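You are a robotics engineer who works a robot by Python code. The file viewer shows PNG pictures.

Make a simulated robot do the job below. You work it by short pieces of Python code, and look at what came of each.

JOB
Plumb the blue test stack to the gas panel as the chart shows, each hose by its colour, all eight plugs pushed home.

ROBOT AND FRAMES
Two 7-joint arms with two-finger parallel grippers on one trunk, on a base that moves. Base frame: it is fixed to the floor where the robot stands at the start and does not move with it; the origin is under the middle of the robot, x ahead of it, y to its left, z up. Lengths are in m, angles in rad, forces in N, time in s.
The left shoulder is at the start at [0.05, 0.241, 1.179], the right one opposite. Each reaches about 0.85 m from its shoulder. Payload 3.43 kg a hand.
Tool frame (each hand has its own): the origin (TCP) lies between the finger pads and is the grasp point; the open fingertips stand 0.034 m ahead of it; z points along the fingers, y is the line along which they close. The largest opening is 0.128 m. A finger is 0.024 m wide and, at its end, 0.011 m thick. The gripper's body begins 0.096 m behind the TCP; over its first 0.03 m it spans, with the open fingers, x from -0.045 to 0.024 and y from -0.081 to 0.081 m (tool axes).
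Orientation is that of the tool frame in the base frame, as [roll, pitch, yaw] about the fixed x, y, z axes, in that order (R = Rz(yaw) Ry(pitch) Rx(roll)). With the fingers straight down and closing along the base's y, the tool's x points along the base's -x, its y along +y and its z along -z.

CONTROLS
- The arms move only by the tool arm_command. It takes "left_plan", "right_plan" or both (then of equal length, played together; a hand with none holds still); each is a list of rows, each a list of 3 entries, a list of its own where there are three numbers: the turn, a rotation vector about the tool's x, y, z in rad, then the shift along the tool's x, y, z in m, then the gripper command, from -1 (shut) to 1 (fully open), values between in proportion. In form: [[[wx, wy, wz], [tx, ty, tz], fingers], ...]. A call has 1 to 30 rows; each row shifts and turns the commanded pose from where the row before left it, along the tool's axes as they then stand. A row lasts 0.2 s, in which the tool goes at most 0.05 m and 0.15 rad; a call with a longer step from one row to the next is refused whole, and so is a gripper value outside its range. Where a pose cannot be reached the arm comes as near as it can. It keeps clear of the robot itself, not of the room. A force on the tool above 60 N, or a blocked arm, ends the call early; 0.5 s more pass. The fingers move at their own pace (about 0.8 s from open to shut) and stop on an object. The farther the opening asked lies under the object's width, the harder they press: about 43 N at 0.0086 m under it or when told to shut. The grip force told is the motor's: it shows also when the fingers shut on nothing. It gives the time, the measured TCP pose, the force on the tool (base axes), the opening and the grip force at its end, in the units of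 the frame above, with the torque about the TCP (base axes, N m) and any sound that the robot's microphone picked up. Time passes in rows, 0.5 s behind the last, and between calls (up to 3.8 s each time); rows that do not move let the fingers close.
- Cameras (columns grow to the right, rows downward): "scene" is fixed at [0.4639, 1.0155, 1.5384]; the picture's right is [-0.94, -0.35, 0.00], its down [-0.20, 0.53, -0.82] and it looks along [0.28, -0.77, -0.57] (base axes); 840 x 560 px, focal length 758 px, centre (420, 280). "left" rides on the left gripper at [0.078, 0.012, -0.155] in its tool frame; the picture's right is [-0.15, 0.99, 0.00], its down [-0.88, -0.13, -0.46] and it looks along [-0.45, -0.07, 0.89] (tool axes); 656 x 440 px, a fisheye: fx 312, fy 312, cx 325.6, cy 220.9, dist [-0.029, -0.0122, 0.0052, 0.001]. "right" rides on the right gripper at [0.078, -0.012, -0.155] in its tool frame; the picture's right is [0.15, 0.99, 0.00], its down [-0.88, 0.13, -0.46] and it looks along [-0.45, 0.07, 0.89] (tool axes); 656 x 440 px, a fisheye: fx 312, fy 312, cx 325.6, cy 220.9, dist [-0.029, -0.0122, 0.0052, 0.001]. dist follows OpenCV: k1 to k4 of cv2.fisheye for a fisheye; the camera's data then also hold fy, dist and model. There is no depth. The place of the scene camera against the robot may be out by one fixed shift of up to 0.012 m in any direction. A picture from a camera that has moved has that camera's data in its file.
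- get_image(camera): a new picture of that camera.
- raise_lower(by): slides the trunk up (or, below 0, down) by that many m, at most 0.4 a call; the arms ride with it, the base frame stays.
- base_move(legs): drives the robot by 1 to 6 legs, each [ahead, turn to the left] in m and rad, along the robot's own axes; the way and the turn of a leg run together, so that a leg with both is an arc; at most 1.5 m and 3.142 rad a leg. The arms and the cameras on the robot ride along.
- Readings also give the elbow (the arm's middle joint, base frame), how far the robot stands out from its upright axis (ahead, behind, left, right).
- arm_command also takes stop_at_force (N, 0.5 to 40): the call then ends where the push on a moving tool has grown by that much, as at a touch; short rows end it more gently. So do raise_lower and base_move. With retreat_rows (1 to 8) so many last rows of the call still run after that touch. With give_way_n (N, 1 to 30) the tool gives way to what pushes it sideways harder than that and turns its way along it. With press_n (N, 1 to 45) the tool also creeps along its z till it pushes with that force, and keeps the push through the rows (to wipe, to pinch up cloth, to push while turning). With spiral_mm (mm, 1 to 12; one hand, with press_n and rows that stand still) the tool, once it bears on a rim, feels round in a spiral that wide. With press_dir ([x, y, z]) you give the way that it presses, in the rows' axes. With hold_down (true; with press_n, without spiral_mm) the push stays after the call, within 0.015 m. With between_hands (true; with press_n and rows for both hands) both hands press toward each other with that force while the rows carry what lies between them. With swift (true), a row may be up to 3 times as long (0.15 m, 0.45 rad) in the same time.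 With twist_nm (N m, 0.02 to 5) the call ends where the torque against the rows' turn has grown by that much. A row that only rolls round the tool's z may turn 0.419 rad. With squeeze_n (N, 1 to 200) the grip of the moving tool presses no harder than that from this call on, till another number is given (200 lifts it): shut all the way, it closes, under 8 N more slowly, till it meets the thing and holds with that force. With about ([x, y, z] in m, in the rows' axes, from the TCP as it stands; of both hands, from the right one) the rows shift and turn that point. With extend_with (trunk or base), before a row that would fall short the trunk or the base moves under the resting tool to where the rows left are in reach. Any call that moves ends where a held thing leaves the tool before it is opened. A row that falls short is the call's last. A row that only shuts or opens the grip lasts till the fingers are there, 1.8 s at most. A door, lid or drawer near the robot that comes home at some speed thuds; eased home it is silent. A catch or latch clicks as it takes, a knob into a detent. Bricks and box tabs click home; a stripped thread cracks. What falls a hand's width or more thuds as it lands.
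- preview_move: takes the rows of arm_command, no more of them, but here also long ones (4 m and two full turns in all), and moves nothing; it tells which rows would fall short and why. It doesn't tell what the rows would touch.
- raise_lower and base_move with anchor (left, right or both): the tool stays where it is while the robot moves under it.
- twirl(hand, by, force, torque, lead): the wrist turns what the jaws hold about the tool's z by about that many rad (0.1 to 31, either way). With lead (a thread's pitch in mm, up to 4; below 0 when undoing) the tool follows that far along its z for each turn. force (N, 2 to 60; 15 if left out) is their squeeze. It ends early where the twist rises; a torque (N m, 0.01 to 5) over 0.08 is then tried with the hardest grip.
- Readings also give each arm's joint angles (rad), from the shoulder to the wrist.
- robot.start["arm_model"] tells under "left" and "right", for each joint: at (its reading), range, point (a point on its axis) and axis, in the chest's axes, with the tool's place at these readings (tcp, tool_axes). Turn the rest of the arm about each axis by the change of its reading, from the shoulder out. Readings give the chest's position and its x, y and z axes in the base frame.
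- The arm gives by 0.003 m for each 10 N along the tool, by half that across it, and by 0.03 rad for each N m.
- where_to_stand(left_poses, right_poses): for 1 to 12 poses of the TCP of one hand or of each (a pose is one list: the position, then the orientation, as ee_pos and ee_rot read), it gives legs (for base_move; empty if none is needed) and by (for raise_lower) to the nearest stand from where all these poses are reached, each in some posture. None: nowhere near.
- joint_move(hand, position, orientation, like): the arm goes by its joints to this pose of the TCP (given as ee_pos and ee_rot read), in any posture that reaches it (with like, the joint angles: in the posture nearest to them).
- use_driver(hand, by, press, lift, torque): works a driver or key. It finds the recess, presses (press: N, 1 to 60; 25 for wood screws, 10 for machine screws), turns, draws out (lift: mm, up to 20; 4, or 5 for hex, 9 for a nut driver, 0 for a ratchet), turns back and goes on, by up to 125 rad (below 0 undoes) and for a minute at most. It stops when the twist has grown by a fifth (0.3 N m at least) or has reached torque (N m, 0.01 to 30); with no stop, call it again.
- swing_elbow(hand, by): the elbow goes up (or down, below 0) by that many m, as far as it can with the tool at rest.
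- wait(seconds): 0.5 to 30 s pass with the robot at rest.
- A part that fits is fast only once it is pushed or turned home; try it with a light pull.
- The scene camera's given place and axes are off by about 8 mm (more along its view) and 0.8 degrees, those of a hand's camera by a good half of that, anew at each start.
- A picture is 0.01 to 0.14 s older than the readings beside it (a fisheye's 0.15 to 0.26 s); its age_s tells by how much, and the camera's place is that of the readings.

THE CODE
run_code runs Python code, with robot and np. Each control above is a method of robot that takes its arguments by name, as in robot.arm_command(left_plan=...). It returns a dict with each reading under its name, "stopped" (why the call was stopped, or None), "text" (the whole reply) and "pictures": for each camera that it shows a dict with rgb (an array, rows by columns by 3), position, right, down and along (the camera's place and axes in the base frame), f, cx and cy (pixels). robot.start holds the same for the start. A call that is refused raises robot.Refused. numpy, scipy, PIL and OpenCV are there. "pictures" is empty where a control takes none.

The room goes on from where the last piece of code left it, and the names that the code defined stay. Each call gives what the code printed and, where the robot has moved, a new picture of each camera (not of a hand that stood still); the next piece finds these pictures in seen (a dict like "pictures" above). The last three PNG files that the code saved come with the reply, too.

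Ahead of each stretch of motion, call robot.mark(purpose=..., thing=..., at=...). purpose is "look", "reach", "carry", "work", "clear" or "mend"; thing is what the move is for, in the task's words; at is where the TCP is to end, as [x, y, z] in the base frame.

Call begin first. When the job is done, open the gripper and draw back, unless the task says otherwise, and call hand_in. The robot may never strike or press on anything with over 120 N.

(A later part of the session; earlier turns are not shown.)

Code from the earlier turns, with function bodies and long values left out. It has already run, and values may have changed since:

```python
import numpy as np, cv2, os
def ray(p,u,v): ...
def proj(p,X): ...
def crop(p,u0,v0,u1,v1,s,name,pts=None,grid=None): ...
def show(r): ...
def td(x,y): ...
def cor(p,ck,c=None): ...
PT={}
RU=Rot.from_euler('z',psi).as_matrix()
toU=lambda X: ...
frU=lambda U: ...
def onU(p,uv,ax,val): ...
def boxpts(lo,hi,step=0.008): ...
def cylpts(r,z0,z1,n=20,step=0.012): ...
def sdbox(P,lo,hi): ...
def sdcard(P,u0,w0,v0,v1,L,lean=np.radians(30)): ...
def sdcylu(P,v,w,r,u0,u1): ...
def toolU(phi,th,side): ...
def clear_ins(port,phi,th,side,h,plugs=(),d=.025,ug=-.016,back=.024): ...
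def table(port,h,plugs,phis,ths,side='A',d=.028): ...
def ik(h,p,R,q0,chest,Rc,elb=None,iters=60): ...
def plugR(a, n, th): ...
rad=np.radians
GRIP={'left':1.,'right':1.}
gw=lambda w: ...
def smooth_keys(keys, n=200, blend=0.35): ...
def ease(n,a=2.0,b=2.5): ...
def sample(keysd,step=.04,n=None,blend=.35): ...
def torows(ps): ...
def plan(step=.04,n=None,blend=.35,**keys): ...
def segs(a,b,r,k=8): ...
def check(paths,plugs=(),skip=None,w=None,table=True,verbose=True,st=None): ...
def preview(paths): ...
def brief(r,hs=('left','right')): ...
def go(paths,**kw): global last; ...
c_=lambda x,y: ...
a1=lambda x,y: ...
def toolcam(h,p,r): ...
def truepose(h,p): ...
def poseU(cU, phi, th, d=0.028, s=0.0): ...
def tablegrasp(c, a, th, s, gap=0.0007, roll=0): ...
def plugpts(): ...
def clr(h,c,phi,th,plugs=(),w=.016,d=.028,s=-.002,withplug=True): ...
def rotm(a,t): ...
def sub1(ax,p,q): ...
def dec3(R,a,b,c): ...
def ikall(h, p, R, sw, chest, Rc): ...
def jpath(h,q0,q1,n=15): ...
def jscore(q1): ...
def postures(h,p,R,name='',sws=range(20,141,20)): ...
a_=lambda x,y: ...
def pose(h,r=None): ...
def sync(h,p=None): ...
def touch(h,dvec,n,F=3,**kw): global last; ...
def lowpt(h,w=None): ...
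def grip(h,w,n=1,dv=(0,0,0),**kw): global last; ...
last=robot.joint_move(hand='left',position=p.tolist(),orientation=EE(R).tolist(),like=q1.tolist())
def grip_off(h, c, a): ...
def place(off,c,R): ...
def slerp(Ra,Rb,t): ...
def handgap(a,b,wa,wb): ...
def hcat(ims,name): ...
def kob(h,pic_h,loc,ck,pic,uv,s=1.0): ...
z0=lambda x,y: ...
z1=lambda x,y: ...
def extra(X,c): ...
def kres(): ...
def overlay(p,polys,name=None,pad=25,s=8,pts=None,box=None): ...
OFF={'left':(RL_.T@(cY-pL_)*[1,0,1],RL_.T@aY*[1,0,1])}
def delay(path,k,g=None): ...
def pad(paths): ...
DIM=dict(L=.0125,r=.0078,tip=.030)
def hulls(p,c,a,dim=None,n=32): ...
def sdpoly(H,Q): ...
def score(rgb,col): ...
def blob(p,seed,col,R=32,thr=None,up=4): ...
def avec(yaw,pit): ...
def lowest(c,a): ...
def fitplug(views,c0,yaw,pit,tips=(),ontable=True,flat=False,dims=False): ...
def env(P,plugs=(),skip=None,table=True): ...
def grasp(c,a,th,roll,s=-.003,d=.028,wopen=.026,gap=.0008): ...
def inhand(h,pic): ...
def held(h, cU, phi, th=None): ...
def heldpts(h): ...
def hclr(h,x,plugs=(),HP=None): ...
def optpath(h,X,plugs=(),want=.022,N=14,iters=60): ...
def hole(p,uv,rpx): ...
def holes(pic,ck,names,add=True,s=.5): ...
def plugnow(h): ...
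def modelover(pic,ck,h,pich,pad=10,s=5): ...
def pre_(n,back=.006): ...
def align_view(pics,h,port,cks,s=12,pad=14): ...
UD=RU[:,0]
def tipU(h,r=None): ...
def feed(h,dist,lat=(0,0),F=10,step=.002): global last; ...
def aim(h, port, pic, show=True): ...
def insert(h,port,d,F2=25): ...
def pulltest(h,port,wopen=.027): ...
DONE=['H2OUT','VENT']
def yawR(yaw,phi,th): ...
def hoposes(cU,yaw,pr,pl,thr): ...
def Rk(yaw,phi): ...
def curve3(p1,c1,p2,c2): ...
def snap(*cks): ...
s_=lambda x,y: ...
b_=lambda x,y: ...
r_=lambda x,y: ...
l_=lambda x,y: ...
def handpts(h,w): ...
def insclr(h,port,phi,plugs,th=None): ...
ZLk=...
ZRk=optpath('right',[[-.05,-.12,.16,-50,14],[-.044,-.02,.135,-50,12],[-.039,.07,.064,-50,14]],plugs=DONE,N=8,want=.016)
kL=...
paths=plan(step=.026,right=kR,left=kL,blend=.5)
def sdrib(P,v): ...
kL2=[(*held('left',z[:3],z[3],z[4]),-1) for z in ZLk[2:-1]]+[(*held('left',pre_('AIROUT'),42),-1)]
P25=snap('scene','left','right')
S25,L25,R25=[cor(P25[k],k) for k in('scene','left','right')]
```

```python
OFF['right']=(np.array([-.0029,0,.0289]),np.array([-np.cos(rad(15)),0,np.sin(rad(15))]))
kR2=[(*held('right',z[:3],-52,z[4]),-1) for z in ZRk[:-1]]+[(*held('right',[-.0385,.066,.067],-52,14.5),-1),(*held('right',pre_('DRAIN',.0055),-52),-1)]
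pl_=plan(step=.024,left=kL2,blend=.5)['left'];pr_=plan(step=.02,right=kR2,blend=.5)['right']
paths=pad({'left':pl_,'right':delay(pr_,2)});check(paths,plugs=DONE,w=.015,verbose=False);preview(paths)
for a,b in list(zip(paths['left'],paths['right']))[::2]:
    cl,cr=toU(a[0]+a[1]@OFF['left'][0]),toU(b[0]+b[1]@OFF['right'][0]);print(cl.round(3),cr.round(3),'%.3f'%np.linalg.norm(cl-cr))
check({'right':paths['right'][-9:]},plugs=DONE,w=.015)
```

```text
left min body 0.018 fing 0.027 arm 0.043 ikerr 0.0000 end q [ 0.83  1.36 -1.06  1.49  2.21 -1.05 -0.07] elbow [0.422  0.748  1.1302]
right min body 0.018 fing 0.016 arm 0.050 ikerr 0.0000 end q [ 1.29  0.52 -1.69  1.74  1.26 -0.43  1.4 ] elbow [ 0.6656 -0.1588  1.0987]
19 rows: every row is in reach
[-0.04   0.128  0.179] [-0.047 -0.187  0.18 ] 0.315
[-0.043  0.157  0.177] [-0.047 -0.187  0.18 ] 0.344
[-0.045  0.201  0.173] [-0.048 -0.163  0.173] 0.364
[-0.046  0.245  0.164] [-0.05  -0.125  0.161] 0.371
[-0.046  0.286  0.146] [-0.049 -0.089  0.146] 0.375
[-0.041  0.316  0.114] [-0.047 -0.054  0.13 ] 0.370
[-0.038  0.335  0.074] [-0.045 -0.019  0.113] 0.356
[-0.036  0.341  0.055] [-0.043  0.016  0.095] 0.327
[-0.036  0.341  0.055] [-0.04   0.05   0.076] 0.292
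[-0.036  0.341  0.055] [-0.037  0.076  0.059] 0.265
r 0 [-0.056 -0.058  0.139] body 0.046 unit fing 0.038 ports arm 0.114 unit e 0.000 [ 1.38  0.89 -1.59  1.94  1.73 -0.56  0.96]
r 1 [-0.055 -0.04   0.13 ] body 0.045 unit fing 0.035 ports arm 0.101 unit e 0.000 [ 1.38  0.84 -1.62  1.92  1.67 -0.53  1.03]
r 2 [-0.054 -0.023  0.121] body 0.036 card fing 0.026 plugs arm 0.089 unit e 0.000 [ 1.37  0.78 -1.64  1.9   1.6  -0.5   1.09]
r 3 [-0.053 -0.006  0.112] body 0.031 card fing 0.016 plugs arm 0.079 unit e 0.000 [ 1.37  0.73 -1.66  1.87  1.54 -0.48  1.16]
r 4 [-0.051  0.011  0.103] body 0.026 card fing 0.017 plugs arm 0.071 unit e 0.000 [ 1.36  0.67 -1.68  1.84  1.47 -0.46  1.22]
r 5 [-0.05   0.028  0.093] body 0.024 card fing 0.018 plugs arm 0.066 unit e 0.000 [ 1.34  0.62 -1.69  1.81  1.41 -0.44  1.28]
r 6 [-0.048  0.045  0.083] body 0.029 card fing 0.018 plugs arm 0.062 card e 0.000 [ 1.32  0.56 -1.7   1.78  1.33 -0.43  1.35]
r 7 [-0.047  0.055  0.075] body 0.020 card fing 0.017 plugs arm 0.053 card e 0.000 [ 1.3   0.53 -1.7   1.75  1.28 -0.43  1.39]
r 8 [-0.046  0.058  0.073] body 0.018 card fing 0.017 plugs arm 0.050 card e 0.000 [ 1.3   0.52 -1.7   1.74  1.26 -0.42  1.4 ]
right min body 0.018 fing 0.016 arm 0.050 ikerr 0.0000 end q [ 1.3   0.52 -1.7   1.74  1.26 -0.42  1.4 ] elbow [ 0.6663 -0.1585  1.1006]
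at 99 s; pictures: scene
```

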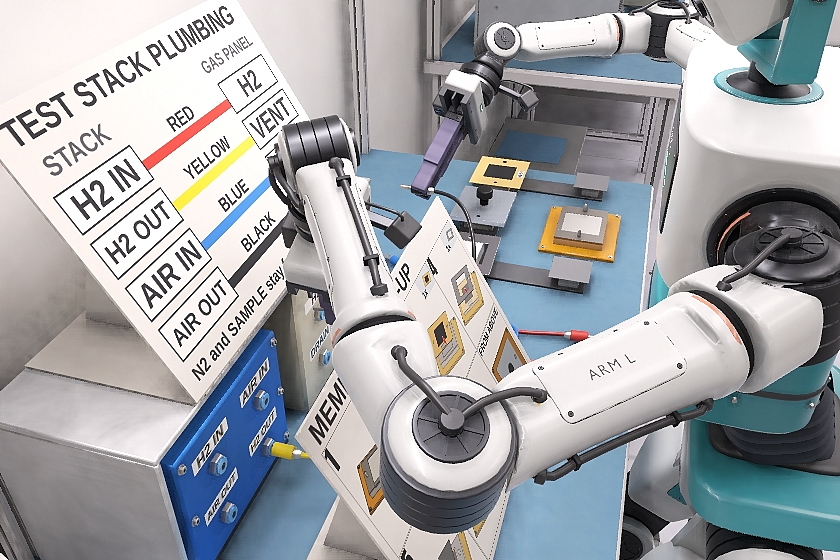

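```python
pr_=plan(n=len(pl_)-3,right=[(*held('right',[-.049,-.085,.146],-52,14),-1)])['right']
paths=pad({'left':pl_,'right':delay(pr_,2)})
print([round(float(np.linalg.norm(a[0]+a[1]@OFF['left'][0]-b[0]-b[1]@OFF['right'][0])),3) for a,b in zip(paths['left'],paths['right'])])
robot.mark(purpose='carry',thing='black hose to AIR OUT',at=kL2[-1][0].tolist())
r=go(paths)
P26=snap('scene','left','right')
hcat(align_view(P26,'left','AIROUT',['left','right','scene'],s=9,pad=10),'a.png')
d=aim('left','AIROUT',P26['left'])
```

```text
[0.315, 0.324, 0.344, 0.362, 0.376, 0.388, 0.399, 0.41, 0.42, 0.427, 0.432, 0.435, 0.436, 0.436, 0.436]
stopped: None t 102.5
left [0.7883 0.6002 0.8924] U [-0.0477  0.3568  0.0734] F [0.2, -0.7, -0.5] M [-0.04, -0.01, 0.05] w 0.0144 g 43.6 q [0.778, 1.354, -0.995, 1.499, 2.197, -1.049, -0.065] el [0.4177, 0.7494, 1.128]
right [0.8064 0.1376 0.9807] U [-0.0579 -0.1061  0.1617] F [-0.6, 0.0, -0.6] M [0.01, 0.0, -0.02] w 0.0142 g 43.0 q [1.368, 1.035, -1.511, 1.969, 1.88, -0.653, 0.806] el [0.5776, -0.2831, 1.1417]
  > left joints allow a turn about the tool's z of: [2.967, -3.142]
  > right joints allow a turn about the tool's z of: [2.793, -3.84]
  > stops so far: 1
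left err [ 0.0001 -0.0013 -0.0004] [ 0.002 -0.006 -0.001]
right err [ 0.0009  0.0005 -0.0011] [-0.    -0.005 -0.004]
left tip U [-0.0071  0.341   0.0551] port U [-0.001   0.3409  0.0548] axis [ 1.     -0.002   0.0053]
box 299 169 9
box 420 76 9
box 223 500 9
pixel [335.7 239. ] model [331.7 239.3] prior [ 0.0058  0.0006 -0.0001] fused [ 0.0059  0.0023 -0.0016] axis [ 1.     -0.002   0.0053]
at 103 s; pictures: scene, right, left, a.png
```

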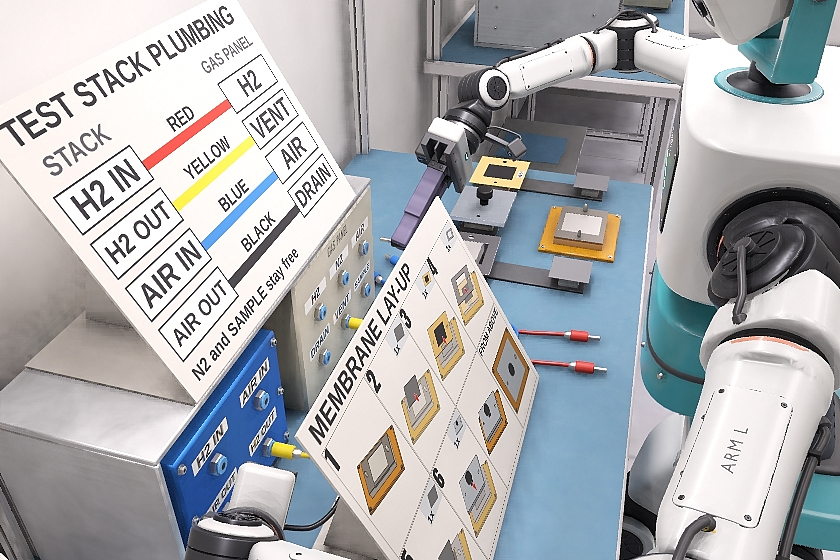

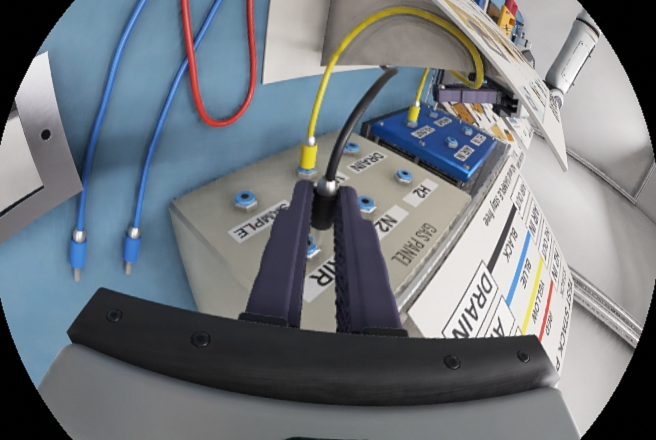

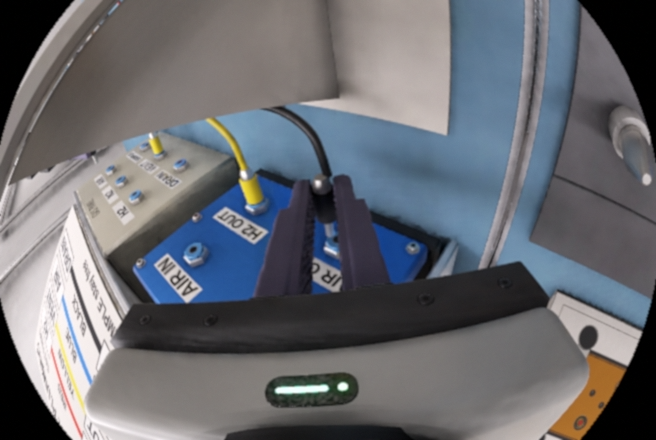

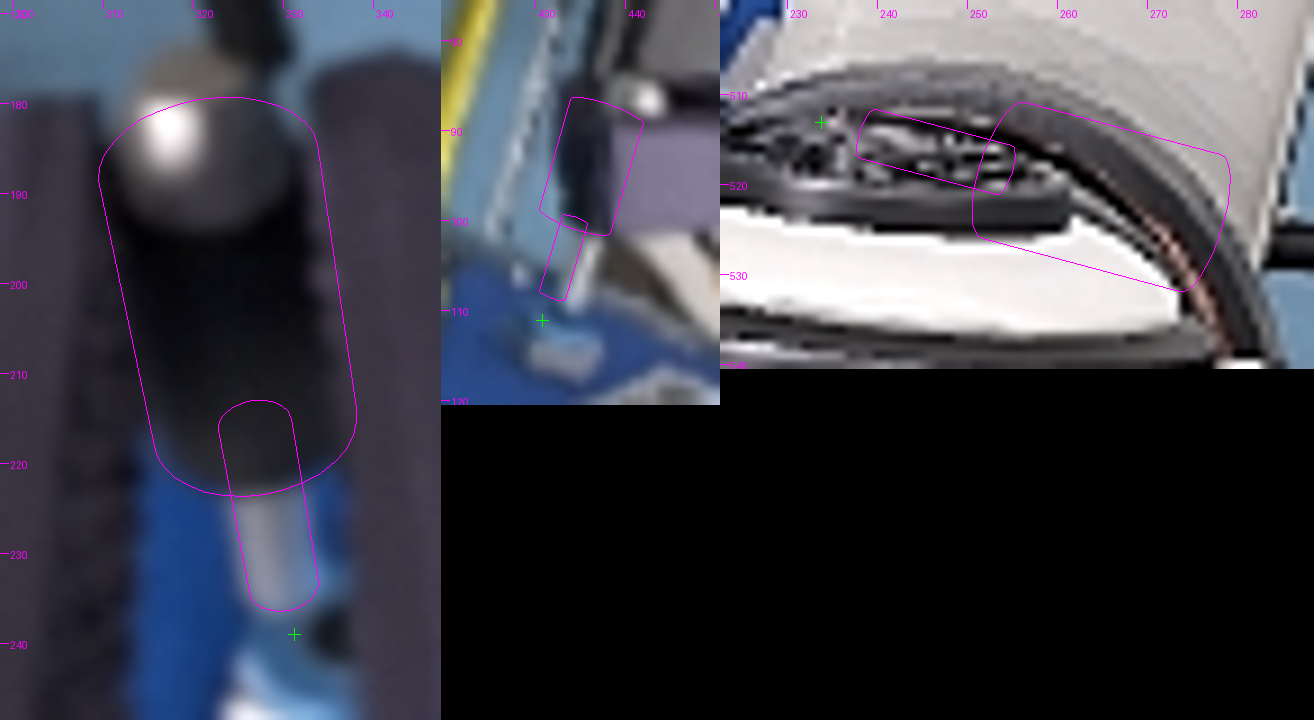

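```python
L26=cor(P26['left'],'left');ims=holes(P26['left'],'left',['AIRIN','DRAIN','H2'],add=False)
crop(L26,170,160,370,290,7,'a.png',proj(L26,[PT['AIRIN'],PT['AIROUT'],PT['H2OUT'],PT['H2OUT']-UD*.026]))
```

```text
AIRIN [187.3 249.8] [ 5.4 -0.7]
DRAIN [176.2 160.9] [3.1 0.5]
H2 [131.  193.6] [ 3.  -0.2]
at 103 s; pictures: a.png
```

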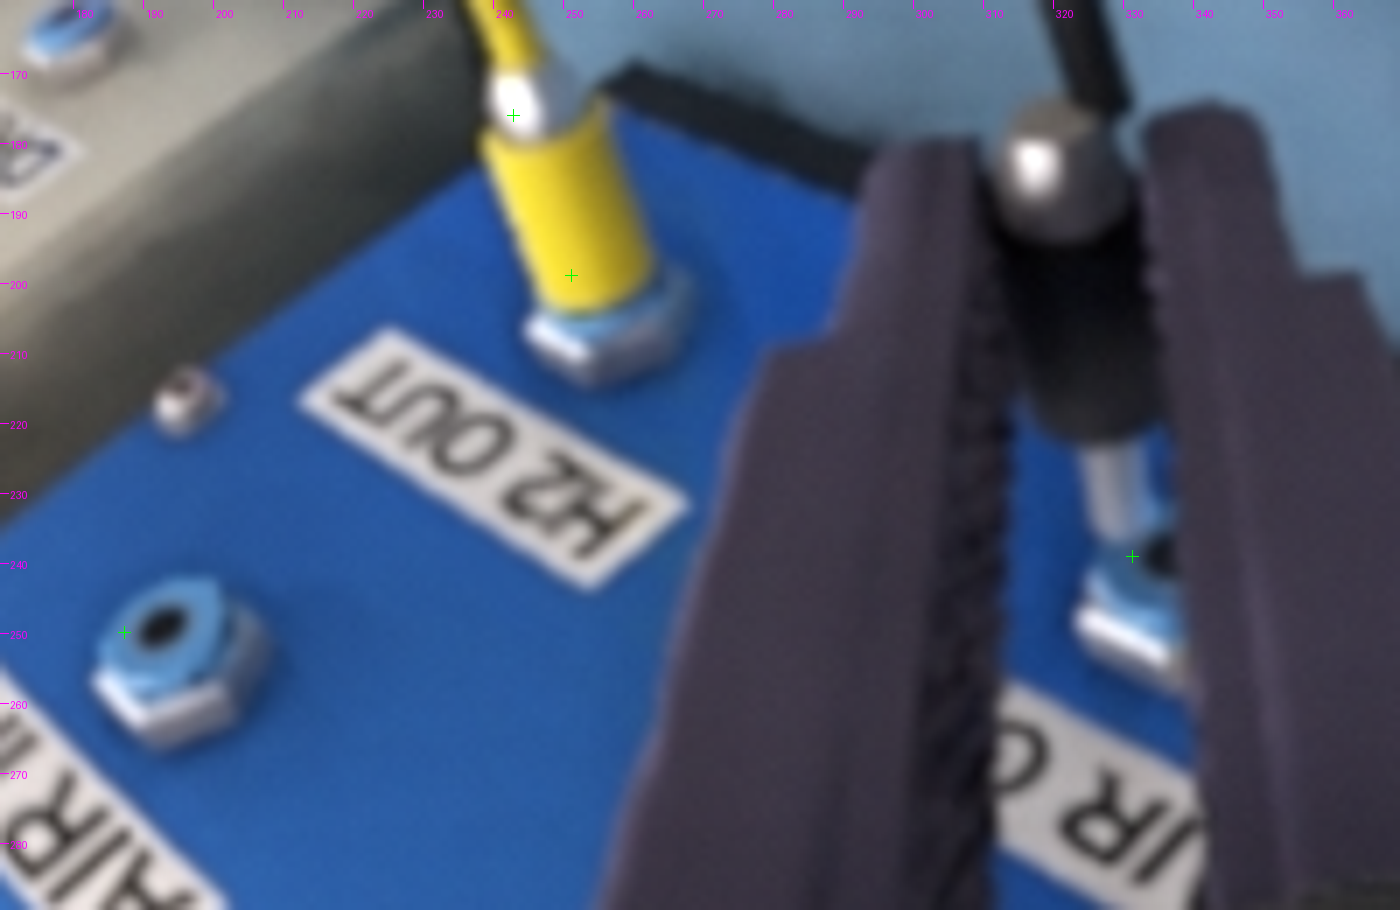

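```python
import inspect
P=snap('left','right','scene')
d=aim('left','AIROUT',P['left'])
from PIL import Image
Image.fromarray(P['left']['rgb']).resize((1312,880),Image.LANCZOS).save('l.png')
Image.fromarray(P['right']['rgb']).resize((1312,880),Image.LANCZOS).save('r.png')
Image.fromarray(P['scene']['rgb']).resize((1680,1120),Image.LANCZOS).save('s.png')
print(tipU('left'),tipU('right'))
```

```text
pixel [335.6 239. ] model [331.7 239.3] prior [ 0.0058  0.0006 -0.0001] fused [ 0.0059  0.0023 -0.0016] axis [ 1.     -0.002   0.0053]
[-0.0071  0.341   0.0551] [-0.0188 -0.0851  0.1458]
at 103 s; pictures: l.png, r.png, s.png
```

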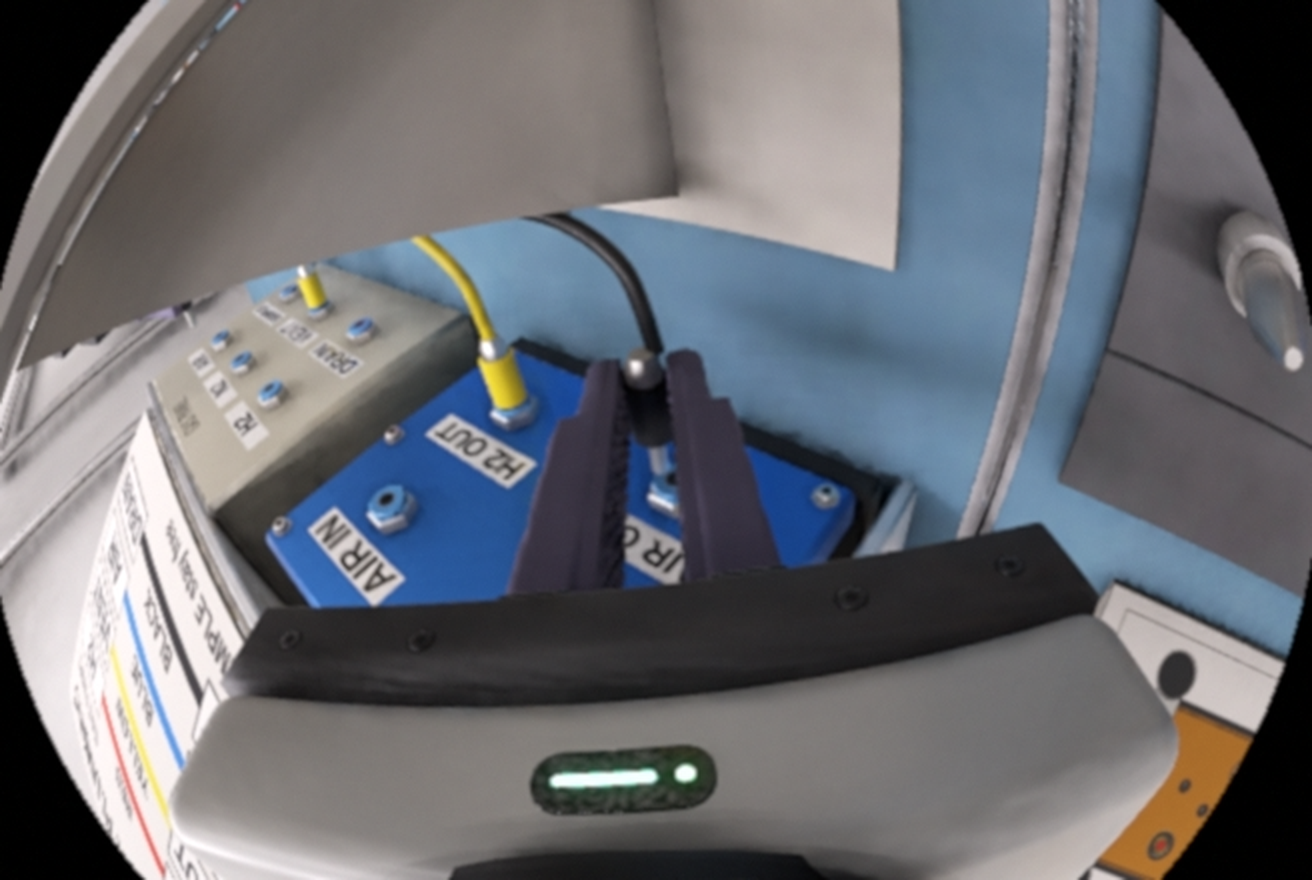

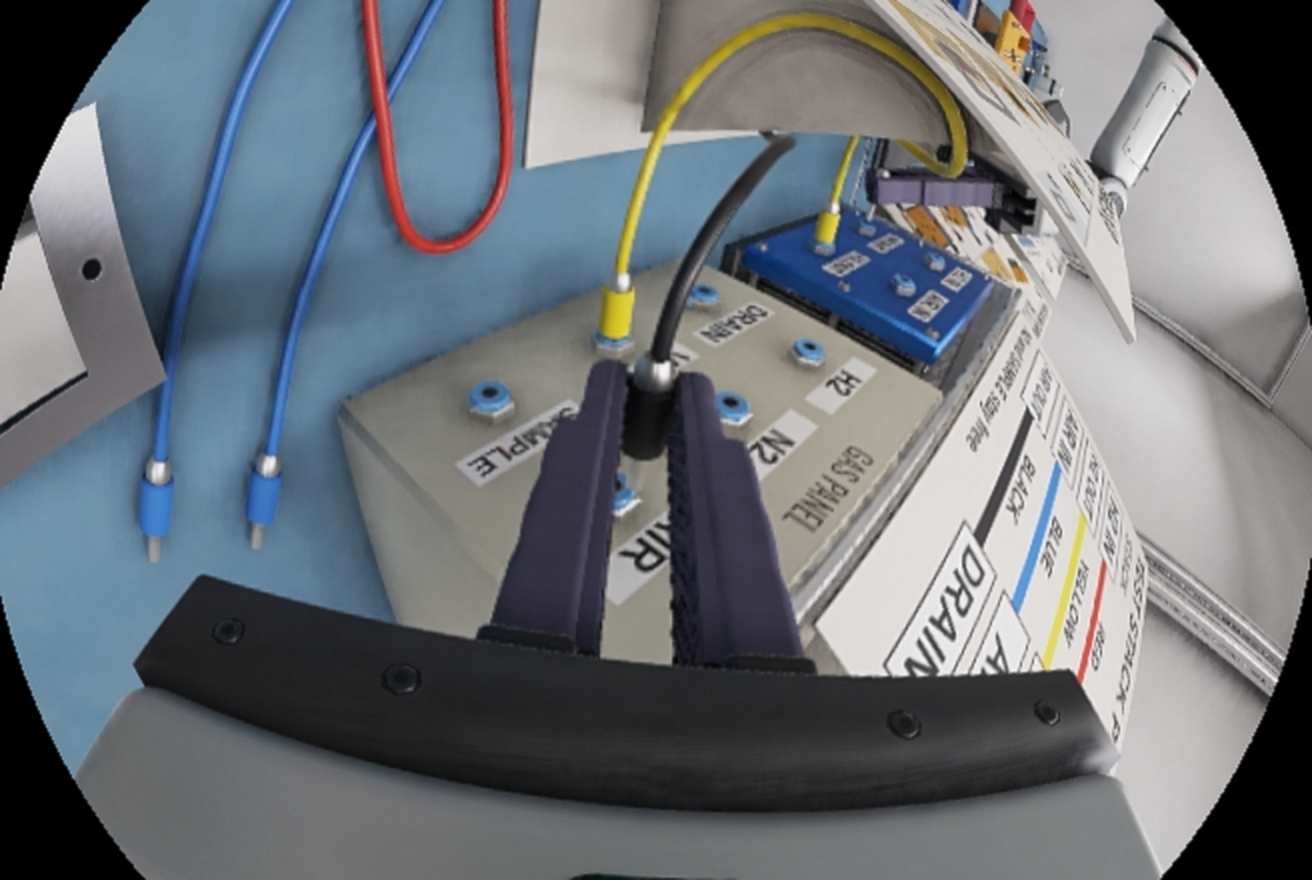

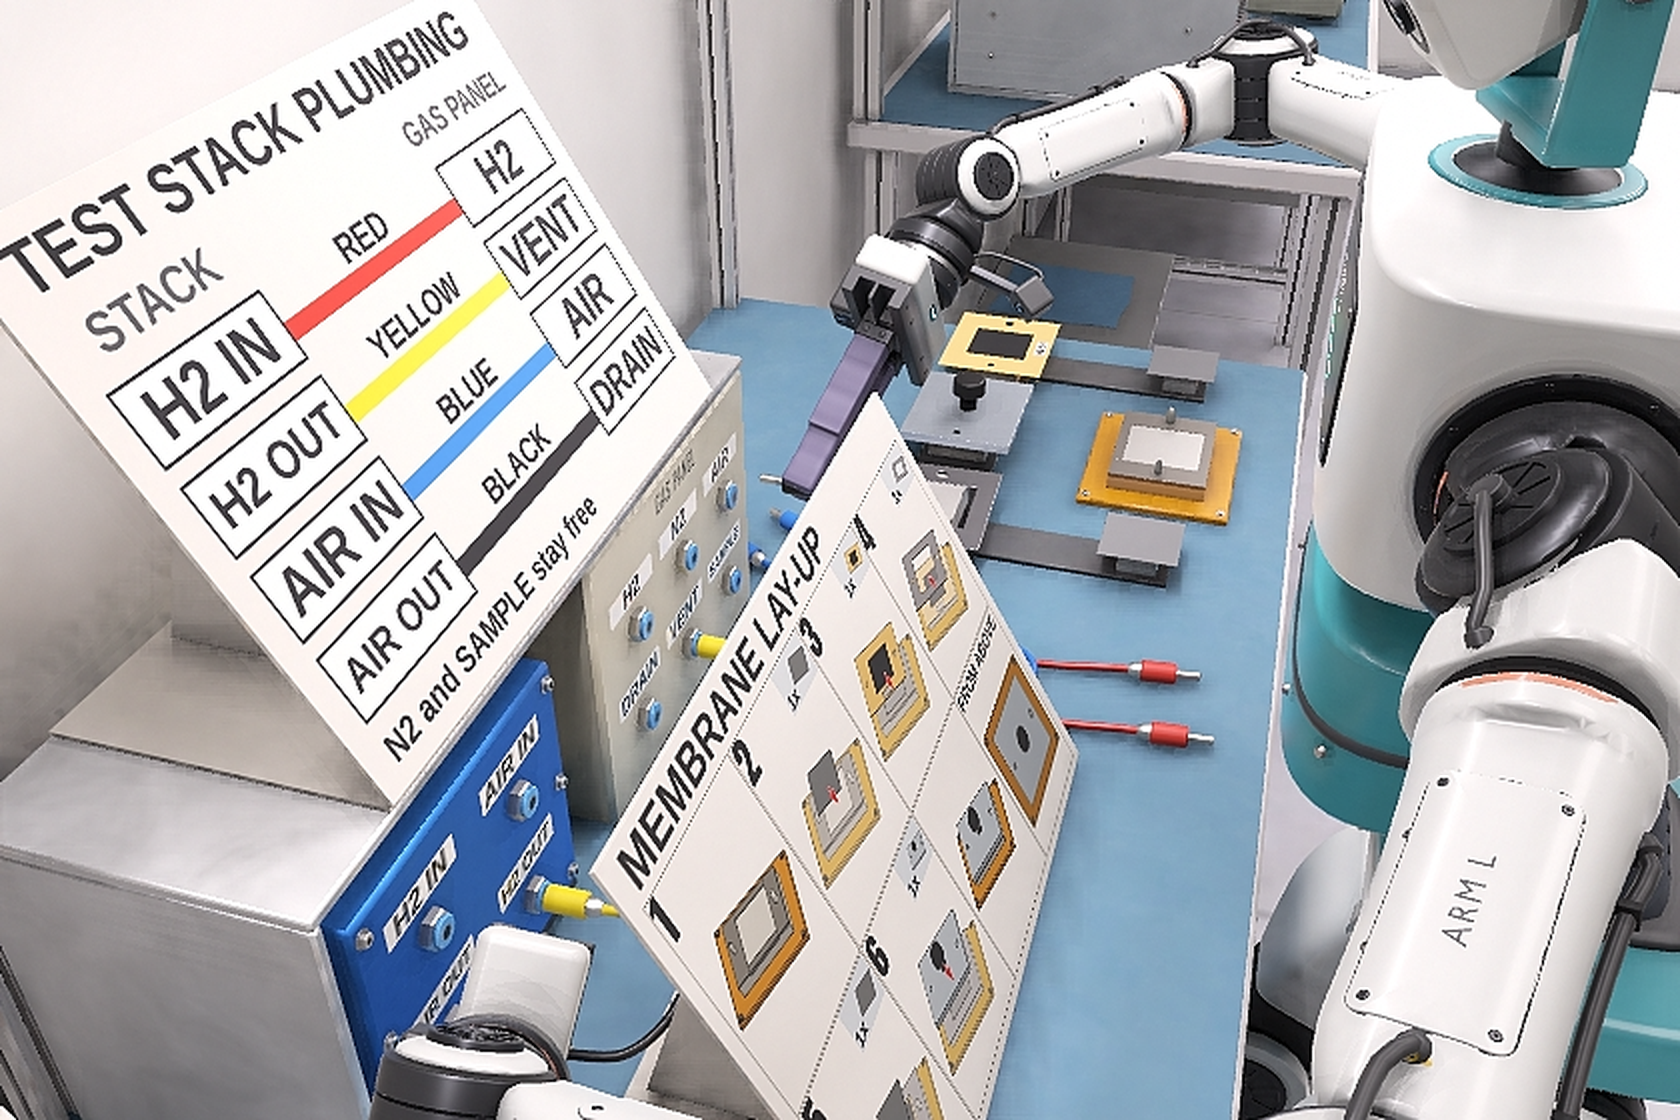

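```python
T=inhand('left',P['left'])
tip=OFF['left'][0]+OFF['left'][1]*DIM['tip']
pts=[proj(T,tip+OFF['left'][1]*s) for s in (0,.006)]
print(pts)
crop(P['left'],305,165,365,270,10,'c.png',pts=pts)
```

```text
[array([330.0086, 233.6033]), array([331.0264, 239.2933])]
at 103 s; pictures: c.png
```

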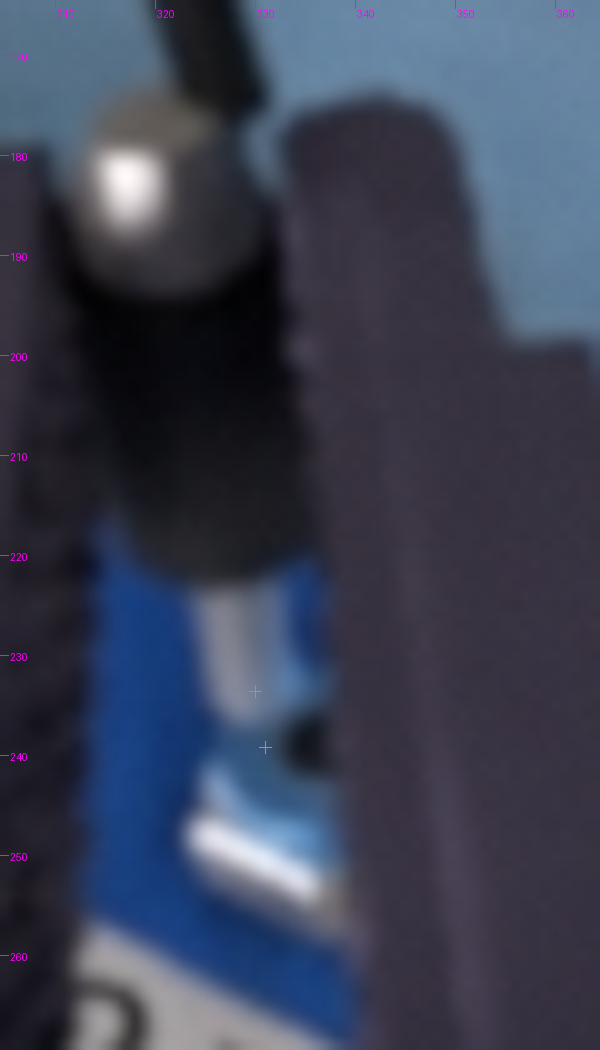

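```python
ok=insert('left','AIROUT',np.array([0.0059,0.0029,-0.0023]));print(ok)
```

```text
stopped: stopped in row 5 (left hand): the force on the tool changed by as much as was asked; the commanded pose now lies on the row's line, as far along as the tool got t 104.0
left [0.793  0.6037 0.8903] U [-0.0428  0.36    0.0713] F [-1.4, 0.2, 0.0] M [0.0, 0.03, 0.01] w 0.0144 g 42.6 q [0.789, 1.326, -0.991, 1.456, 2.187, -1.08, -0.07] el [0.426, 0.7462, 1.1196]
  > left joints allow a turn about the tool's z of: [2.967, -3.142]
  > stops so far: 1
  > stopped in row 5 (left hand): the force on the tool changed by as much as was asked; the commanded pose now lies on the row's line, as far along as the tool got
tip [-0.0018  0.3426  0.0522] F_U [-1.3852  0.285   0.    ]
ON THE RIM
False
at 104 s; pictures: scene, left
```

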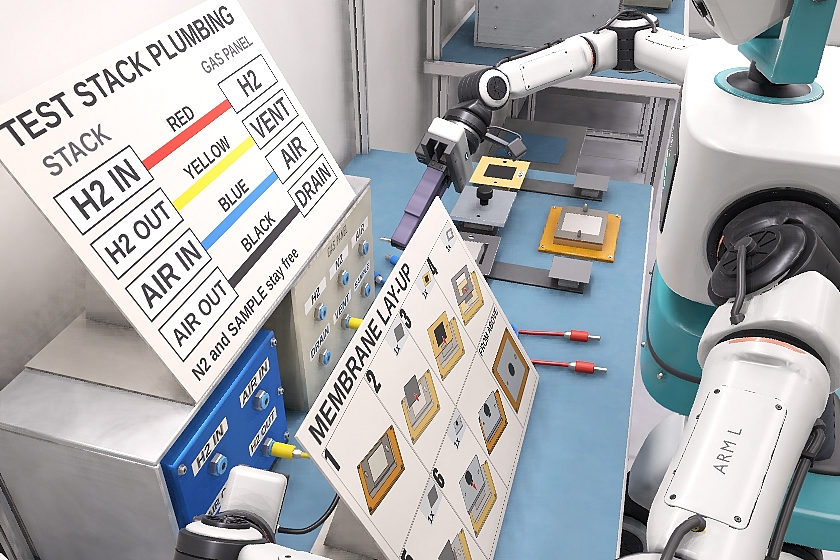

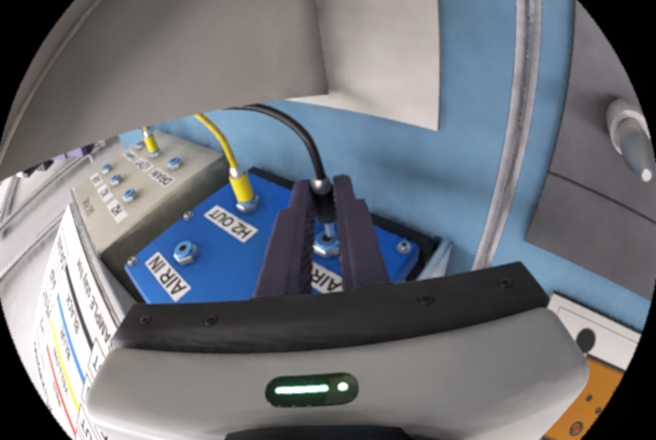

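```python
P=snap('left','right')
T=inhand('left',P['left'])
pts=[proj(T,tip+OFF['left'][1]*s) for s in (0,)]
a=crop(P['left'],305,205,355,265,14,'c.png',pts=pts)
print(tipU('left'))
pc=cor(P['right'],'right');uv=proj(pc,PT['AIROUT']);print(uv)
b=crop(P['right'],int(uv[0])-25,int(uv[1])-35,int(uv[0])+25,int(uv[1])+25,14,'c2.png')
hcat([a,b],'c.png')
import os;os.remove('c2.png')
```

```text
[-0.0017  0.3431  0.0514]
[430.9227 111.1119]
at 104 s; pictures: c.png
```

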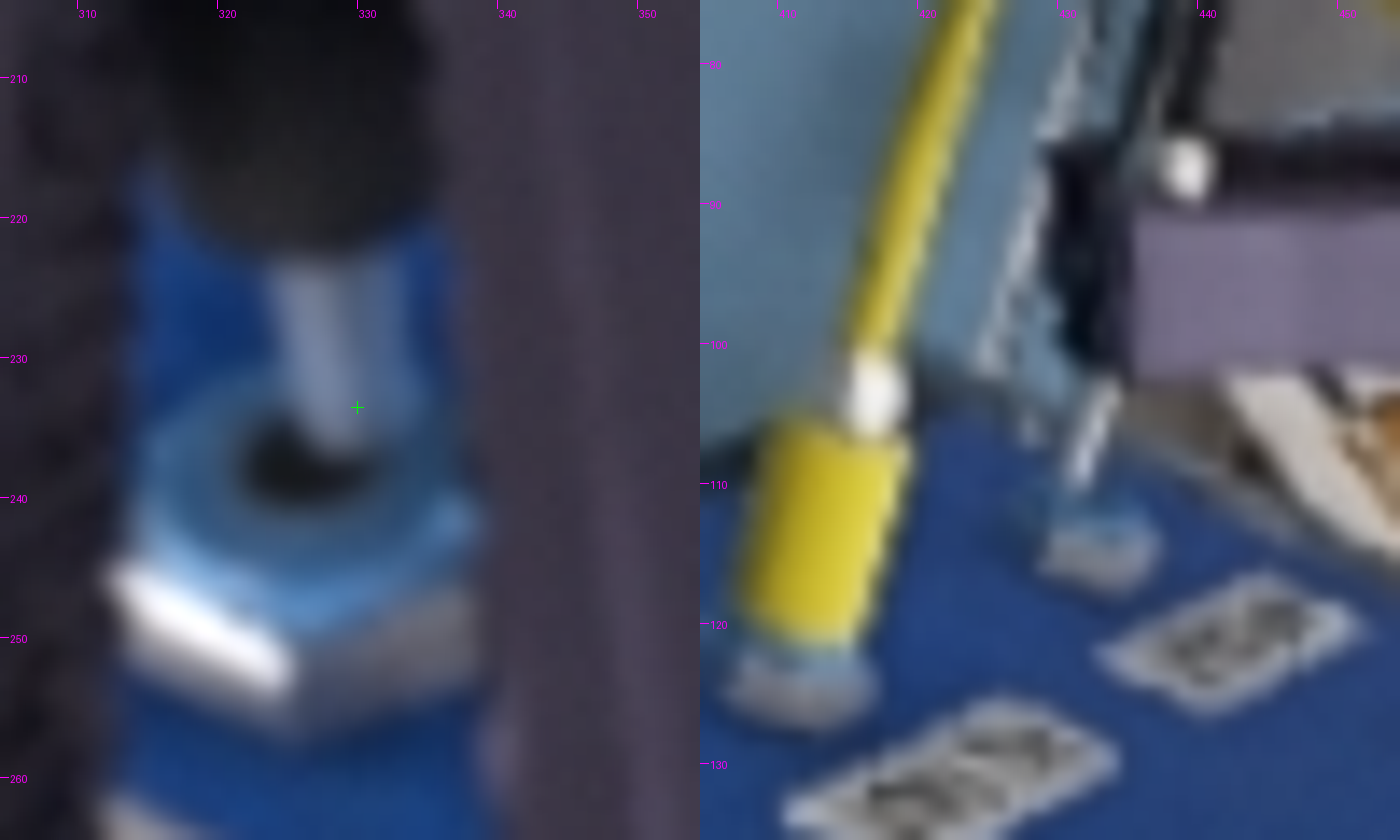

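```python
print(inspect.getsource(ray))
def rimoff(h,pic,uv):
    T=inhand(h,pic);tip=OFF[h][0]+OFF[h][1]*DIM['tip'];R=pose(h)[1];n=R.T@UD
    o=np.array(T['position']);r=ray(T,uv);r=r[1] if isinstance(r,tuple) else r
    X=o+r*((tip-o)@n/(r@n));return (R@(X-tip))@RU,X-tip
print(rimoff('left',P['left'],(326.3,236.8)))
print(last['left_contact_force'])
```

```text
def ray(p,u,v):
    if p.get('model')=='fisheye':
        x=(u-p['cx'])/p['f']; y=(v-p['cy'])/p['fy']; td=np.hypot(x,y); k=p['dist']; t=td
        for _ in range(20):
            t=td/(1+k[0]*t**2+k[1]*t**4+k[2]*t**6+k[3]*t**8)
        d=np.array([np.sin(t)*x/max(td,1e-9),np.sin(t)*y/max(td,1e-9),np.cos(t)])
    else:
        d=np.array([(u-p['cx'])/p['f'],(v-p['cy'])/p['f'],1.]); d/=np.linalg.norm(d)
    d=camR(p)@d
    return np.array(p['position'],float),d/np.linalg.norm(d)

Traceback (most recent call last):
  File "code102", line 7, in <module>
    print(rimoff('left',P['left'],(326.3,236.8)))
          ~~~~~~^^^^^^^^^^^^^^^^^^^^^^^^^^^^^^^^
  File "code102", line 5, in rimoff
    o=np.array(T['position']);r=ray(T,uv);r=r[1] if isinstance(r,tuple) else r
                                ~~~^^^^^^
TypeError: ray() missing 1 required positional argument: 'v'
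at 104 s; pictures: none, as the robot has not moved
```

```python
def rimoff(h,pic,uv):
    T=inhand(h,pic);tip=OFF[h][0]+OFF[h][1]*DIM['tip'];R=pose(h)[1];n=R.T@UD
    o,r=ray(T,*uv)
    X=o+r*((tip-o)@n/(r@n));return (R@(X-tip))@RU,X-tip
print(rimoff('left',P['left'],(326.3,236.8)))
print(last['left_contact_force'])
c,a=plugnow('left');pc=cor(P['right'],'right');print(proj(pc,c+a*DIM['tip']),proj(pc,PT['AIROUT']),proj(pc,PT['H2OUT']))
```

```text
(array([ 0.    , -0.0003,  0.0039]), array([-0.0007, -0.0028, -0.0026]))
[-1.4, 0.2, 0.0]
[429.8605 109.9062] [430.9227 111.1119] [409.5226 119.7843]
at 104 s; pictures: none, as the robot has not moved
```

```python
def reinsert(h,port,lat,back=.0012,F2=25):
    global last
    p,R=pose(h);robot.mark(purpose='mend',thing='plug into '+port,at=(p+RU@[.019,*lat]).tolist())
    st=[[-back,lat[0]*.3,lat[1]*.3],[0,lat[0]*.7,lat[1]*.7],[.0012,0,0]]+[[.0025,0,0]]*4
    last=robot.arm_command(**{h+'_plan':[[[0,0,0],(R.T@(RU@s)).tolist(),GRIP[h]] for s in st]},stop_at_force=6);brief(last,[h]);print('tip',tipU(h),'F_U',np.array(last[h+'_contact_force'])@RU)
    if last['stopped'] and tipU(h)[0]<.004: print('ON THE RIM');return False
    robot.mark(purpose='work',thing='plug into '+port,at=(pose(h)[0]+UD*(.0175-tipU(h)[0])).tolist())
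    r=feed(h,.0175-tipU(h)[0]+.009,F=F2,step=.0025)
    return 'snap' in r['text']
ok=reinsert('left','AIROUT',(-.0003,.0035));print(ok)
```

```text
stopped: None t 105.7
left [0.8012 0.6053 0.8935] U [-0.0346  0.3611  0.0745] F [-2.9, 2.1, -0.5] M [0.01, 0.06, 0.04] w 0.0144 g 43.3 q [0.808, 1.306, -0.984, 1.436, 2.164, -1.093, -0.049] el [0.431, 0.745, 1.1202]
  > left joints allow a turn about the tool's z of: [2.967, -3.142]
  > stops so far: 1
tip [0.0067 0.3441 0.0553] F_U [-2.7666  2.2729 -0.5   ]
stopped: None t 107.7
left [0.8114 0.6064 0.8944] U [-0.0243  0.3616  0.0754] F [-25.6, 0.6, 4.5] M [-0.1, 0.21, -0.25] w 0.0144 g 43.1 q [0.848, 1.239, -0.981, 1.351, 2.133, -1.164, -0.051] el [0.4491, 0.7367, 1.1067]
  > left joints allow a turn about the tool's z of: [2.967, -3.142]
  > heard: snap
  > stops so far: 1
tip [0.0163 0.3437 0.0557] F_U [-25.5158   2.1595   4.5   ]
True
at 108 s; pictures: scene, left
```

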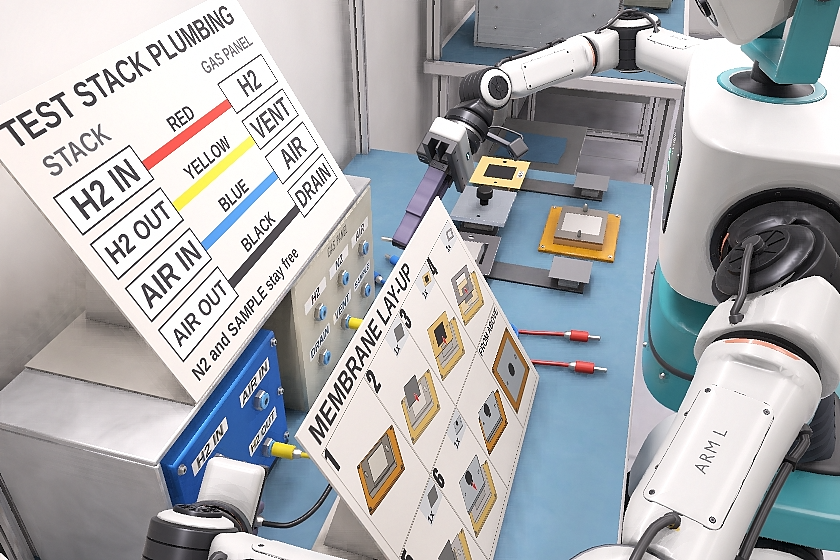

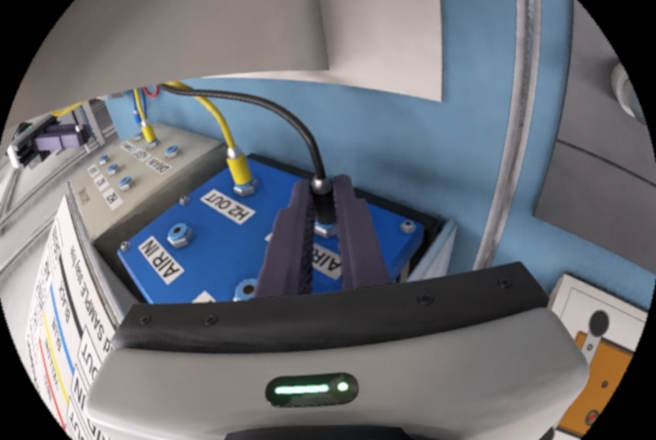

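```python
ok=pulltest('left','AIROUT');print(ok)
if ok: DONE.append('AIROUT')
```

```text
stopped: None t 109.1
left [0.812  0.6046 0.8937] U [-0.0238  0.3597  0.0747] F [6.7, -0.8, -0.6] M [0.02, 0.03, 0.1] w 0.0141 g 43.2 q [0.815, 1.281, -0.974, 1.412, 2.147, -1.1, -0.044] el [0.4392, 0.7401, 1.116]
  > left joints allow a turn about the tool's z of: [2.967, -3.142]
  > stops so far: 1
tip [0.0176 0.3428 0.0558] F_U [ 6.6388 -1.207  -0.6   ]
holds 6.638768773321075 0.001270357021049235
stopped: None t 110.7
left [0.8122 0.6045 0.8938] U [-0.0236  0.3596  0.0748] F [-0.9, 0.2, 0.0] M [-0.01, 0.02, -0.02] w 0.0271 g 0.1 q [0.817, 1.276, -0.974, 1.408, 2.143, -1.1, -0.042] el [0.4391, 0.74, 1.1124]
  > left joints allow a turn about the tool's z of: [2.967, -3.142]
  > stops so far: 1
True
at 111 s; pictures: scene, left
```

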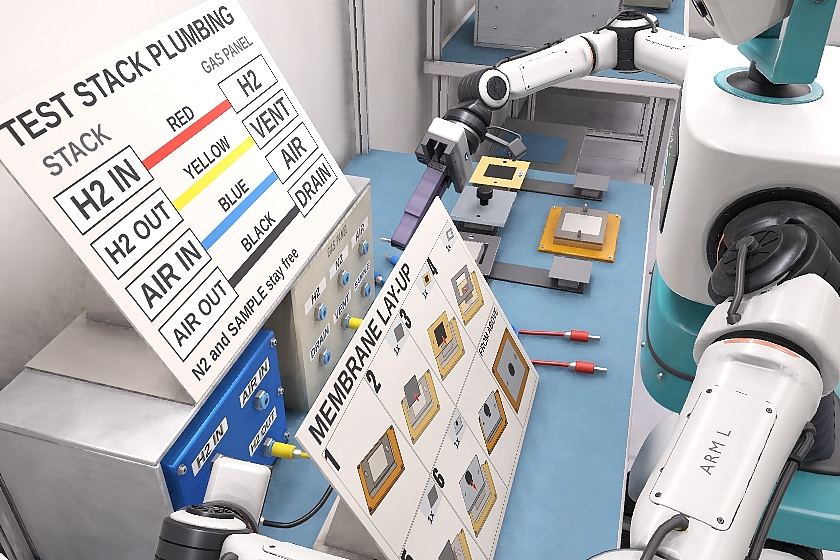

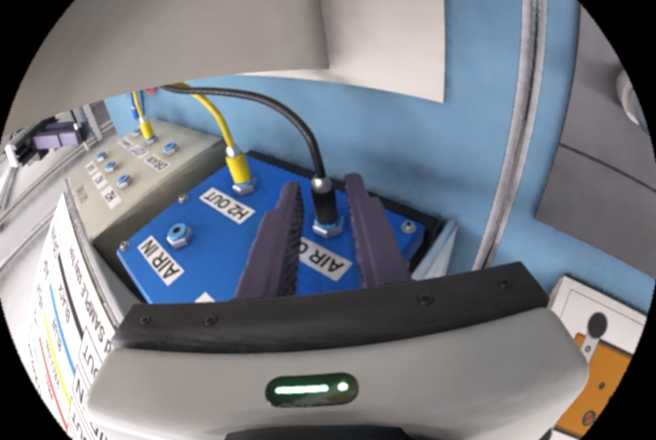

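```python
P=snap('left','right')
for k in kR2: print(toU(k[0]+k[1]@OFF['right'][0]).round(3),k[2])
print(toU(plugnow('right')[0]))
pl,Rl=pose('left');gl=gw(.027)
ZL=optpath('left',[[-.02,.355,.07,42,15],[-.042,.35,.15,35,8],[-.04,.28,.24,30,6]],DONE,N=7)
```

```text
[-0.05 -0.12  0.16] -1
[-0.049 -0.092  0.148] -1
[-0.047 -0.065  0.135] -1
[-0.046 -0.037  0.123] -1
[-0.044 -0.01   0.109] -1
[-0.043  0.017  0.095] -1
[-0.041  0.044  0.08 ] -1
[-0.039  0.066  0.067] -1
[-0.036  0.08   0.056] -1
[-0.0491 -0.0863  0.1467]
[-0.02   0.355  0.07  42.    15.   ] 0.002 unit
[-0.039  0.345  0.098 40.385 10.015] 0.020 unit
[-0.05   0.335  0.126 38.655  6.49 ] 0.020 ports
[-0.054  0.322  0.155 36.675  4.947] 0.022 card
[-0.052  0.309  0.183 34.538  4.677] 0.026 card
[-0.047  0.295  0.212 32.297  5.162] 0.028 unit
[-0.04  0.28  0.24 30.    6.  ] 0.029 unit
at 111 s; pictures: none, as the robot has not moved
```

```python
kL=[(pl-Rl[:,2]*.02,Rl,gl),(*held('left',[-.046,.358,.112],39,8),gl),(*held('left',[-.052,.335,.155],37,5),gl),(*held('left',[-.046,.285,.205],34,5),gl),(*held('left',[-.042,.23,.225],32,6),gl)]
kR=list(kR2[2:])
paths=plan(step=.03,left=kL,right=kR)
check({'left':paths['left']},DONE,skip='AIROUT');check({'right':paths['right']},DONE,skip='DRAIN');preview(paths)
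print(insclr('right','DRAIN',-52,DONE))
```

```text
l 0 [-0.024  0.358  0.074] body 0.019 unit fing 0.005 plugs arm 0.054 card e 0.000 [ 0.82  1.27 -0.97  1.41  2.14 -1.1  -0.04]
l 1 [-0.027  0.366  0.082] body 0.022 unit fing 0.005 plugs arm 0.060 card e 0.000 [ 0.83  1.29 -0.97  1.41  2.15 -1.12 -0.04]
l 2 [-0.037  0.372  0.102] body 0.027 card fing 0.016 plugs arm 0.068 card e 0.000 [ 0.87  1.31 -0.96  1.41  2.14 -1.22 -0.01]
l 3 [-0.049  0.374  0.126] body 0.022 card fing 0.032 ports arm 0.072 card e 0.000 [ 0.95  1.31 -0.95  1.42  2.1  -1.35  0.05]
l 4 [-0.055  0.366  0.15 ] body 0.023 card fing 0.039 card arm 0.074 card e 0.000 [ 1.01  1.3  -0.94  1.45  2.07 -1.44  0.13]
l 5 [-0.057  0.352  0.174] body 0.025 card fing 0.035 card arm 0.076 card e 0.000 [ 1.07  1.28 -0.93  1.48  2.04 -1.5   0.21]
l 6 [-0.056  0.334  0.194] body 0.028 card fing 0.036 card arm 0.079 card e 0.000 [ 1.13  1.26 -0.92  1.53  2.01 -1.53  0.31]
l 7 [-0.054  0.314  0.214] body 0.030 card fing 0.039 card arm 0.084 card e 0.000 [ 1.18  1.22 -0.92  1.57  1.98 -1.56  0.4 ]
l 8 [-0.052  0.292  0.23 ] body 0.032 card fing 0.043 card arm 0.087 card e 0.000 [ 1.23  1.18 -0.92  1.61  1.95 -1.58  0.49]
l 9 [-0.05   0.267  0.24 ] body 0.035 card fing 0.046 card arm 0.090 card e 0.000 [ 1.27  1.14 -0.92  1.65  1.92 -1.58  0.58]
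l 10 [-0.049  0.251  0.246] body 0.038 card fing 0.045 unit arm 0.090 card e 0.000 [ 1.29  1.11 -0.92  1.68  1.9  -1.57  0.64]
l 11 [-0.049  0.244  0.248] body 0.040 card fing 0.044 unit arm 0.090 card e 0.000 [ 1.3   1.1  -0.93  1.69  1.89 -1.57  0.66]
left min body 0.019 fing 0.005 arm 0.054 ikerr 0.0000 end q [ 1.3   1.1  -0.93  1.69  1.89 -1.57  0.66] elbow [0.5089 0.7219 1.148 ]
r 0 [-0.059 -0.108  0.164] body 0.068 unit fing 0.039 ports arm 0.159 unit e 0.000 [ 1.37  1.04 -1.51  1.97  1.89 -0.66  0.8 ]
r 1 [-0.058 -0.1    0.16 ] body 0.062 unit fing 0.038 ports arm 0.152 unit e 0.000 [ 1.37  1.02 -1.52  1.97  1.87 -0.64  0.82]
r 2 [-0.057 -0.084  0.151] body 0.051 unit fing 0.037 ports arm 0.136 unit e 0.000 [ 1.37  0.97 -1.54  1.95  1.82 -0.61  0.87]
r 3 [-0.056 -0.065  0.142] body 0.047 unit fing 0.040 ports arm 0.120 unit e 0.000 [ 1.37  0.92 -1.57  1.94  1.75 -0.58  0.94]
r 4 [-0.055 -0.047  0.133] body 0.046 unit fing 0.036 ports arm 0.106 unit e 0.000 [ 1.37  0.86 -1.6   1.93  1.68 -0.55  1.  ]
r 5 [-0.054 -0.028  0.124] body 0.038 card fing 0.034 ports arm 0.093 unit e 0.000 [ 1.36  0.8  -1.62  1.91  1.62 -0.52  1.07]
r 6 [-0.053 -0.01   0.115] body 0.032 card fing 0.024 plugs arm 0.081 unit e 0.000 [ 1.36  0.74 -1.64  1.88  1.55 -0.49  1.14]
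r 7 [-0.052  0.008  0.104] body 0.027 card fing 0.024 plugs arm 0.072 unit e 0.000 [ 1.35  0.68 -1.66  1.85  1.48 -0.47  1.2 ]
r 8 [-0.05   0.026  0.094] body 0.023 card fing 0.025 plugs arm 0.066 unit e 0.000 [ 1.33  0.63 -1.68  1.82  1.41 -0.46  1.27]
r 9 [-0.048  0.044  0.084] body 0.029 card fing 0.024 plugs arm 0.063 card e 0.000 [ 1.31  0.57 -1.68  1.78  1.33 -0.44  1.34]
r 10 [-0.047  0.055  0.076] body 0.020 card fing 0.023 plugs arm 0.054 card e 0.000 [ 1.3   0.53 -1.69  1.75  1.28 -0.44  1.38]
r 11 [-0.046  0.058  0.073] body 0.018 card fing 0.023 plugs arm 0.050 card e 0.000 [ 1.29  0.52 -1.68  1.74  1.26 -0.43  1.4 ]
right min body 0.018 fing 0.023 arm 0.050 ikerr 0.0000 end q [ 1.29  0.52 -1.68  1.74  1.26 -0.43  1.4 ] elbow [ 0.6653 -0.1588  1.0981]
11 rows: every row is in reach
['0.017 fplugs', '0.009 fplugs']
at 111 s; pictures: scene
```

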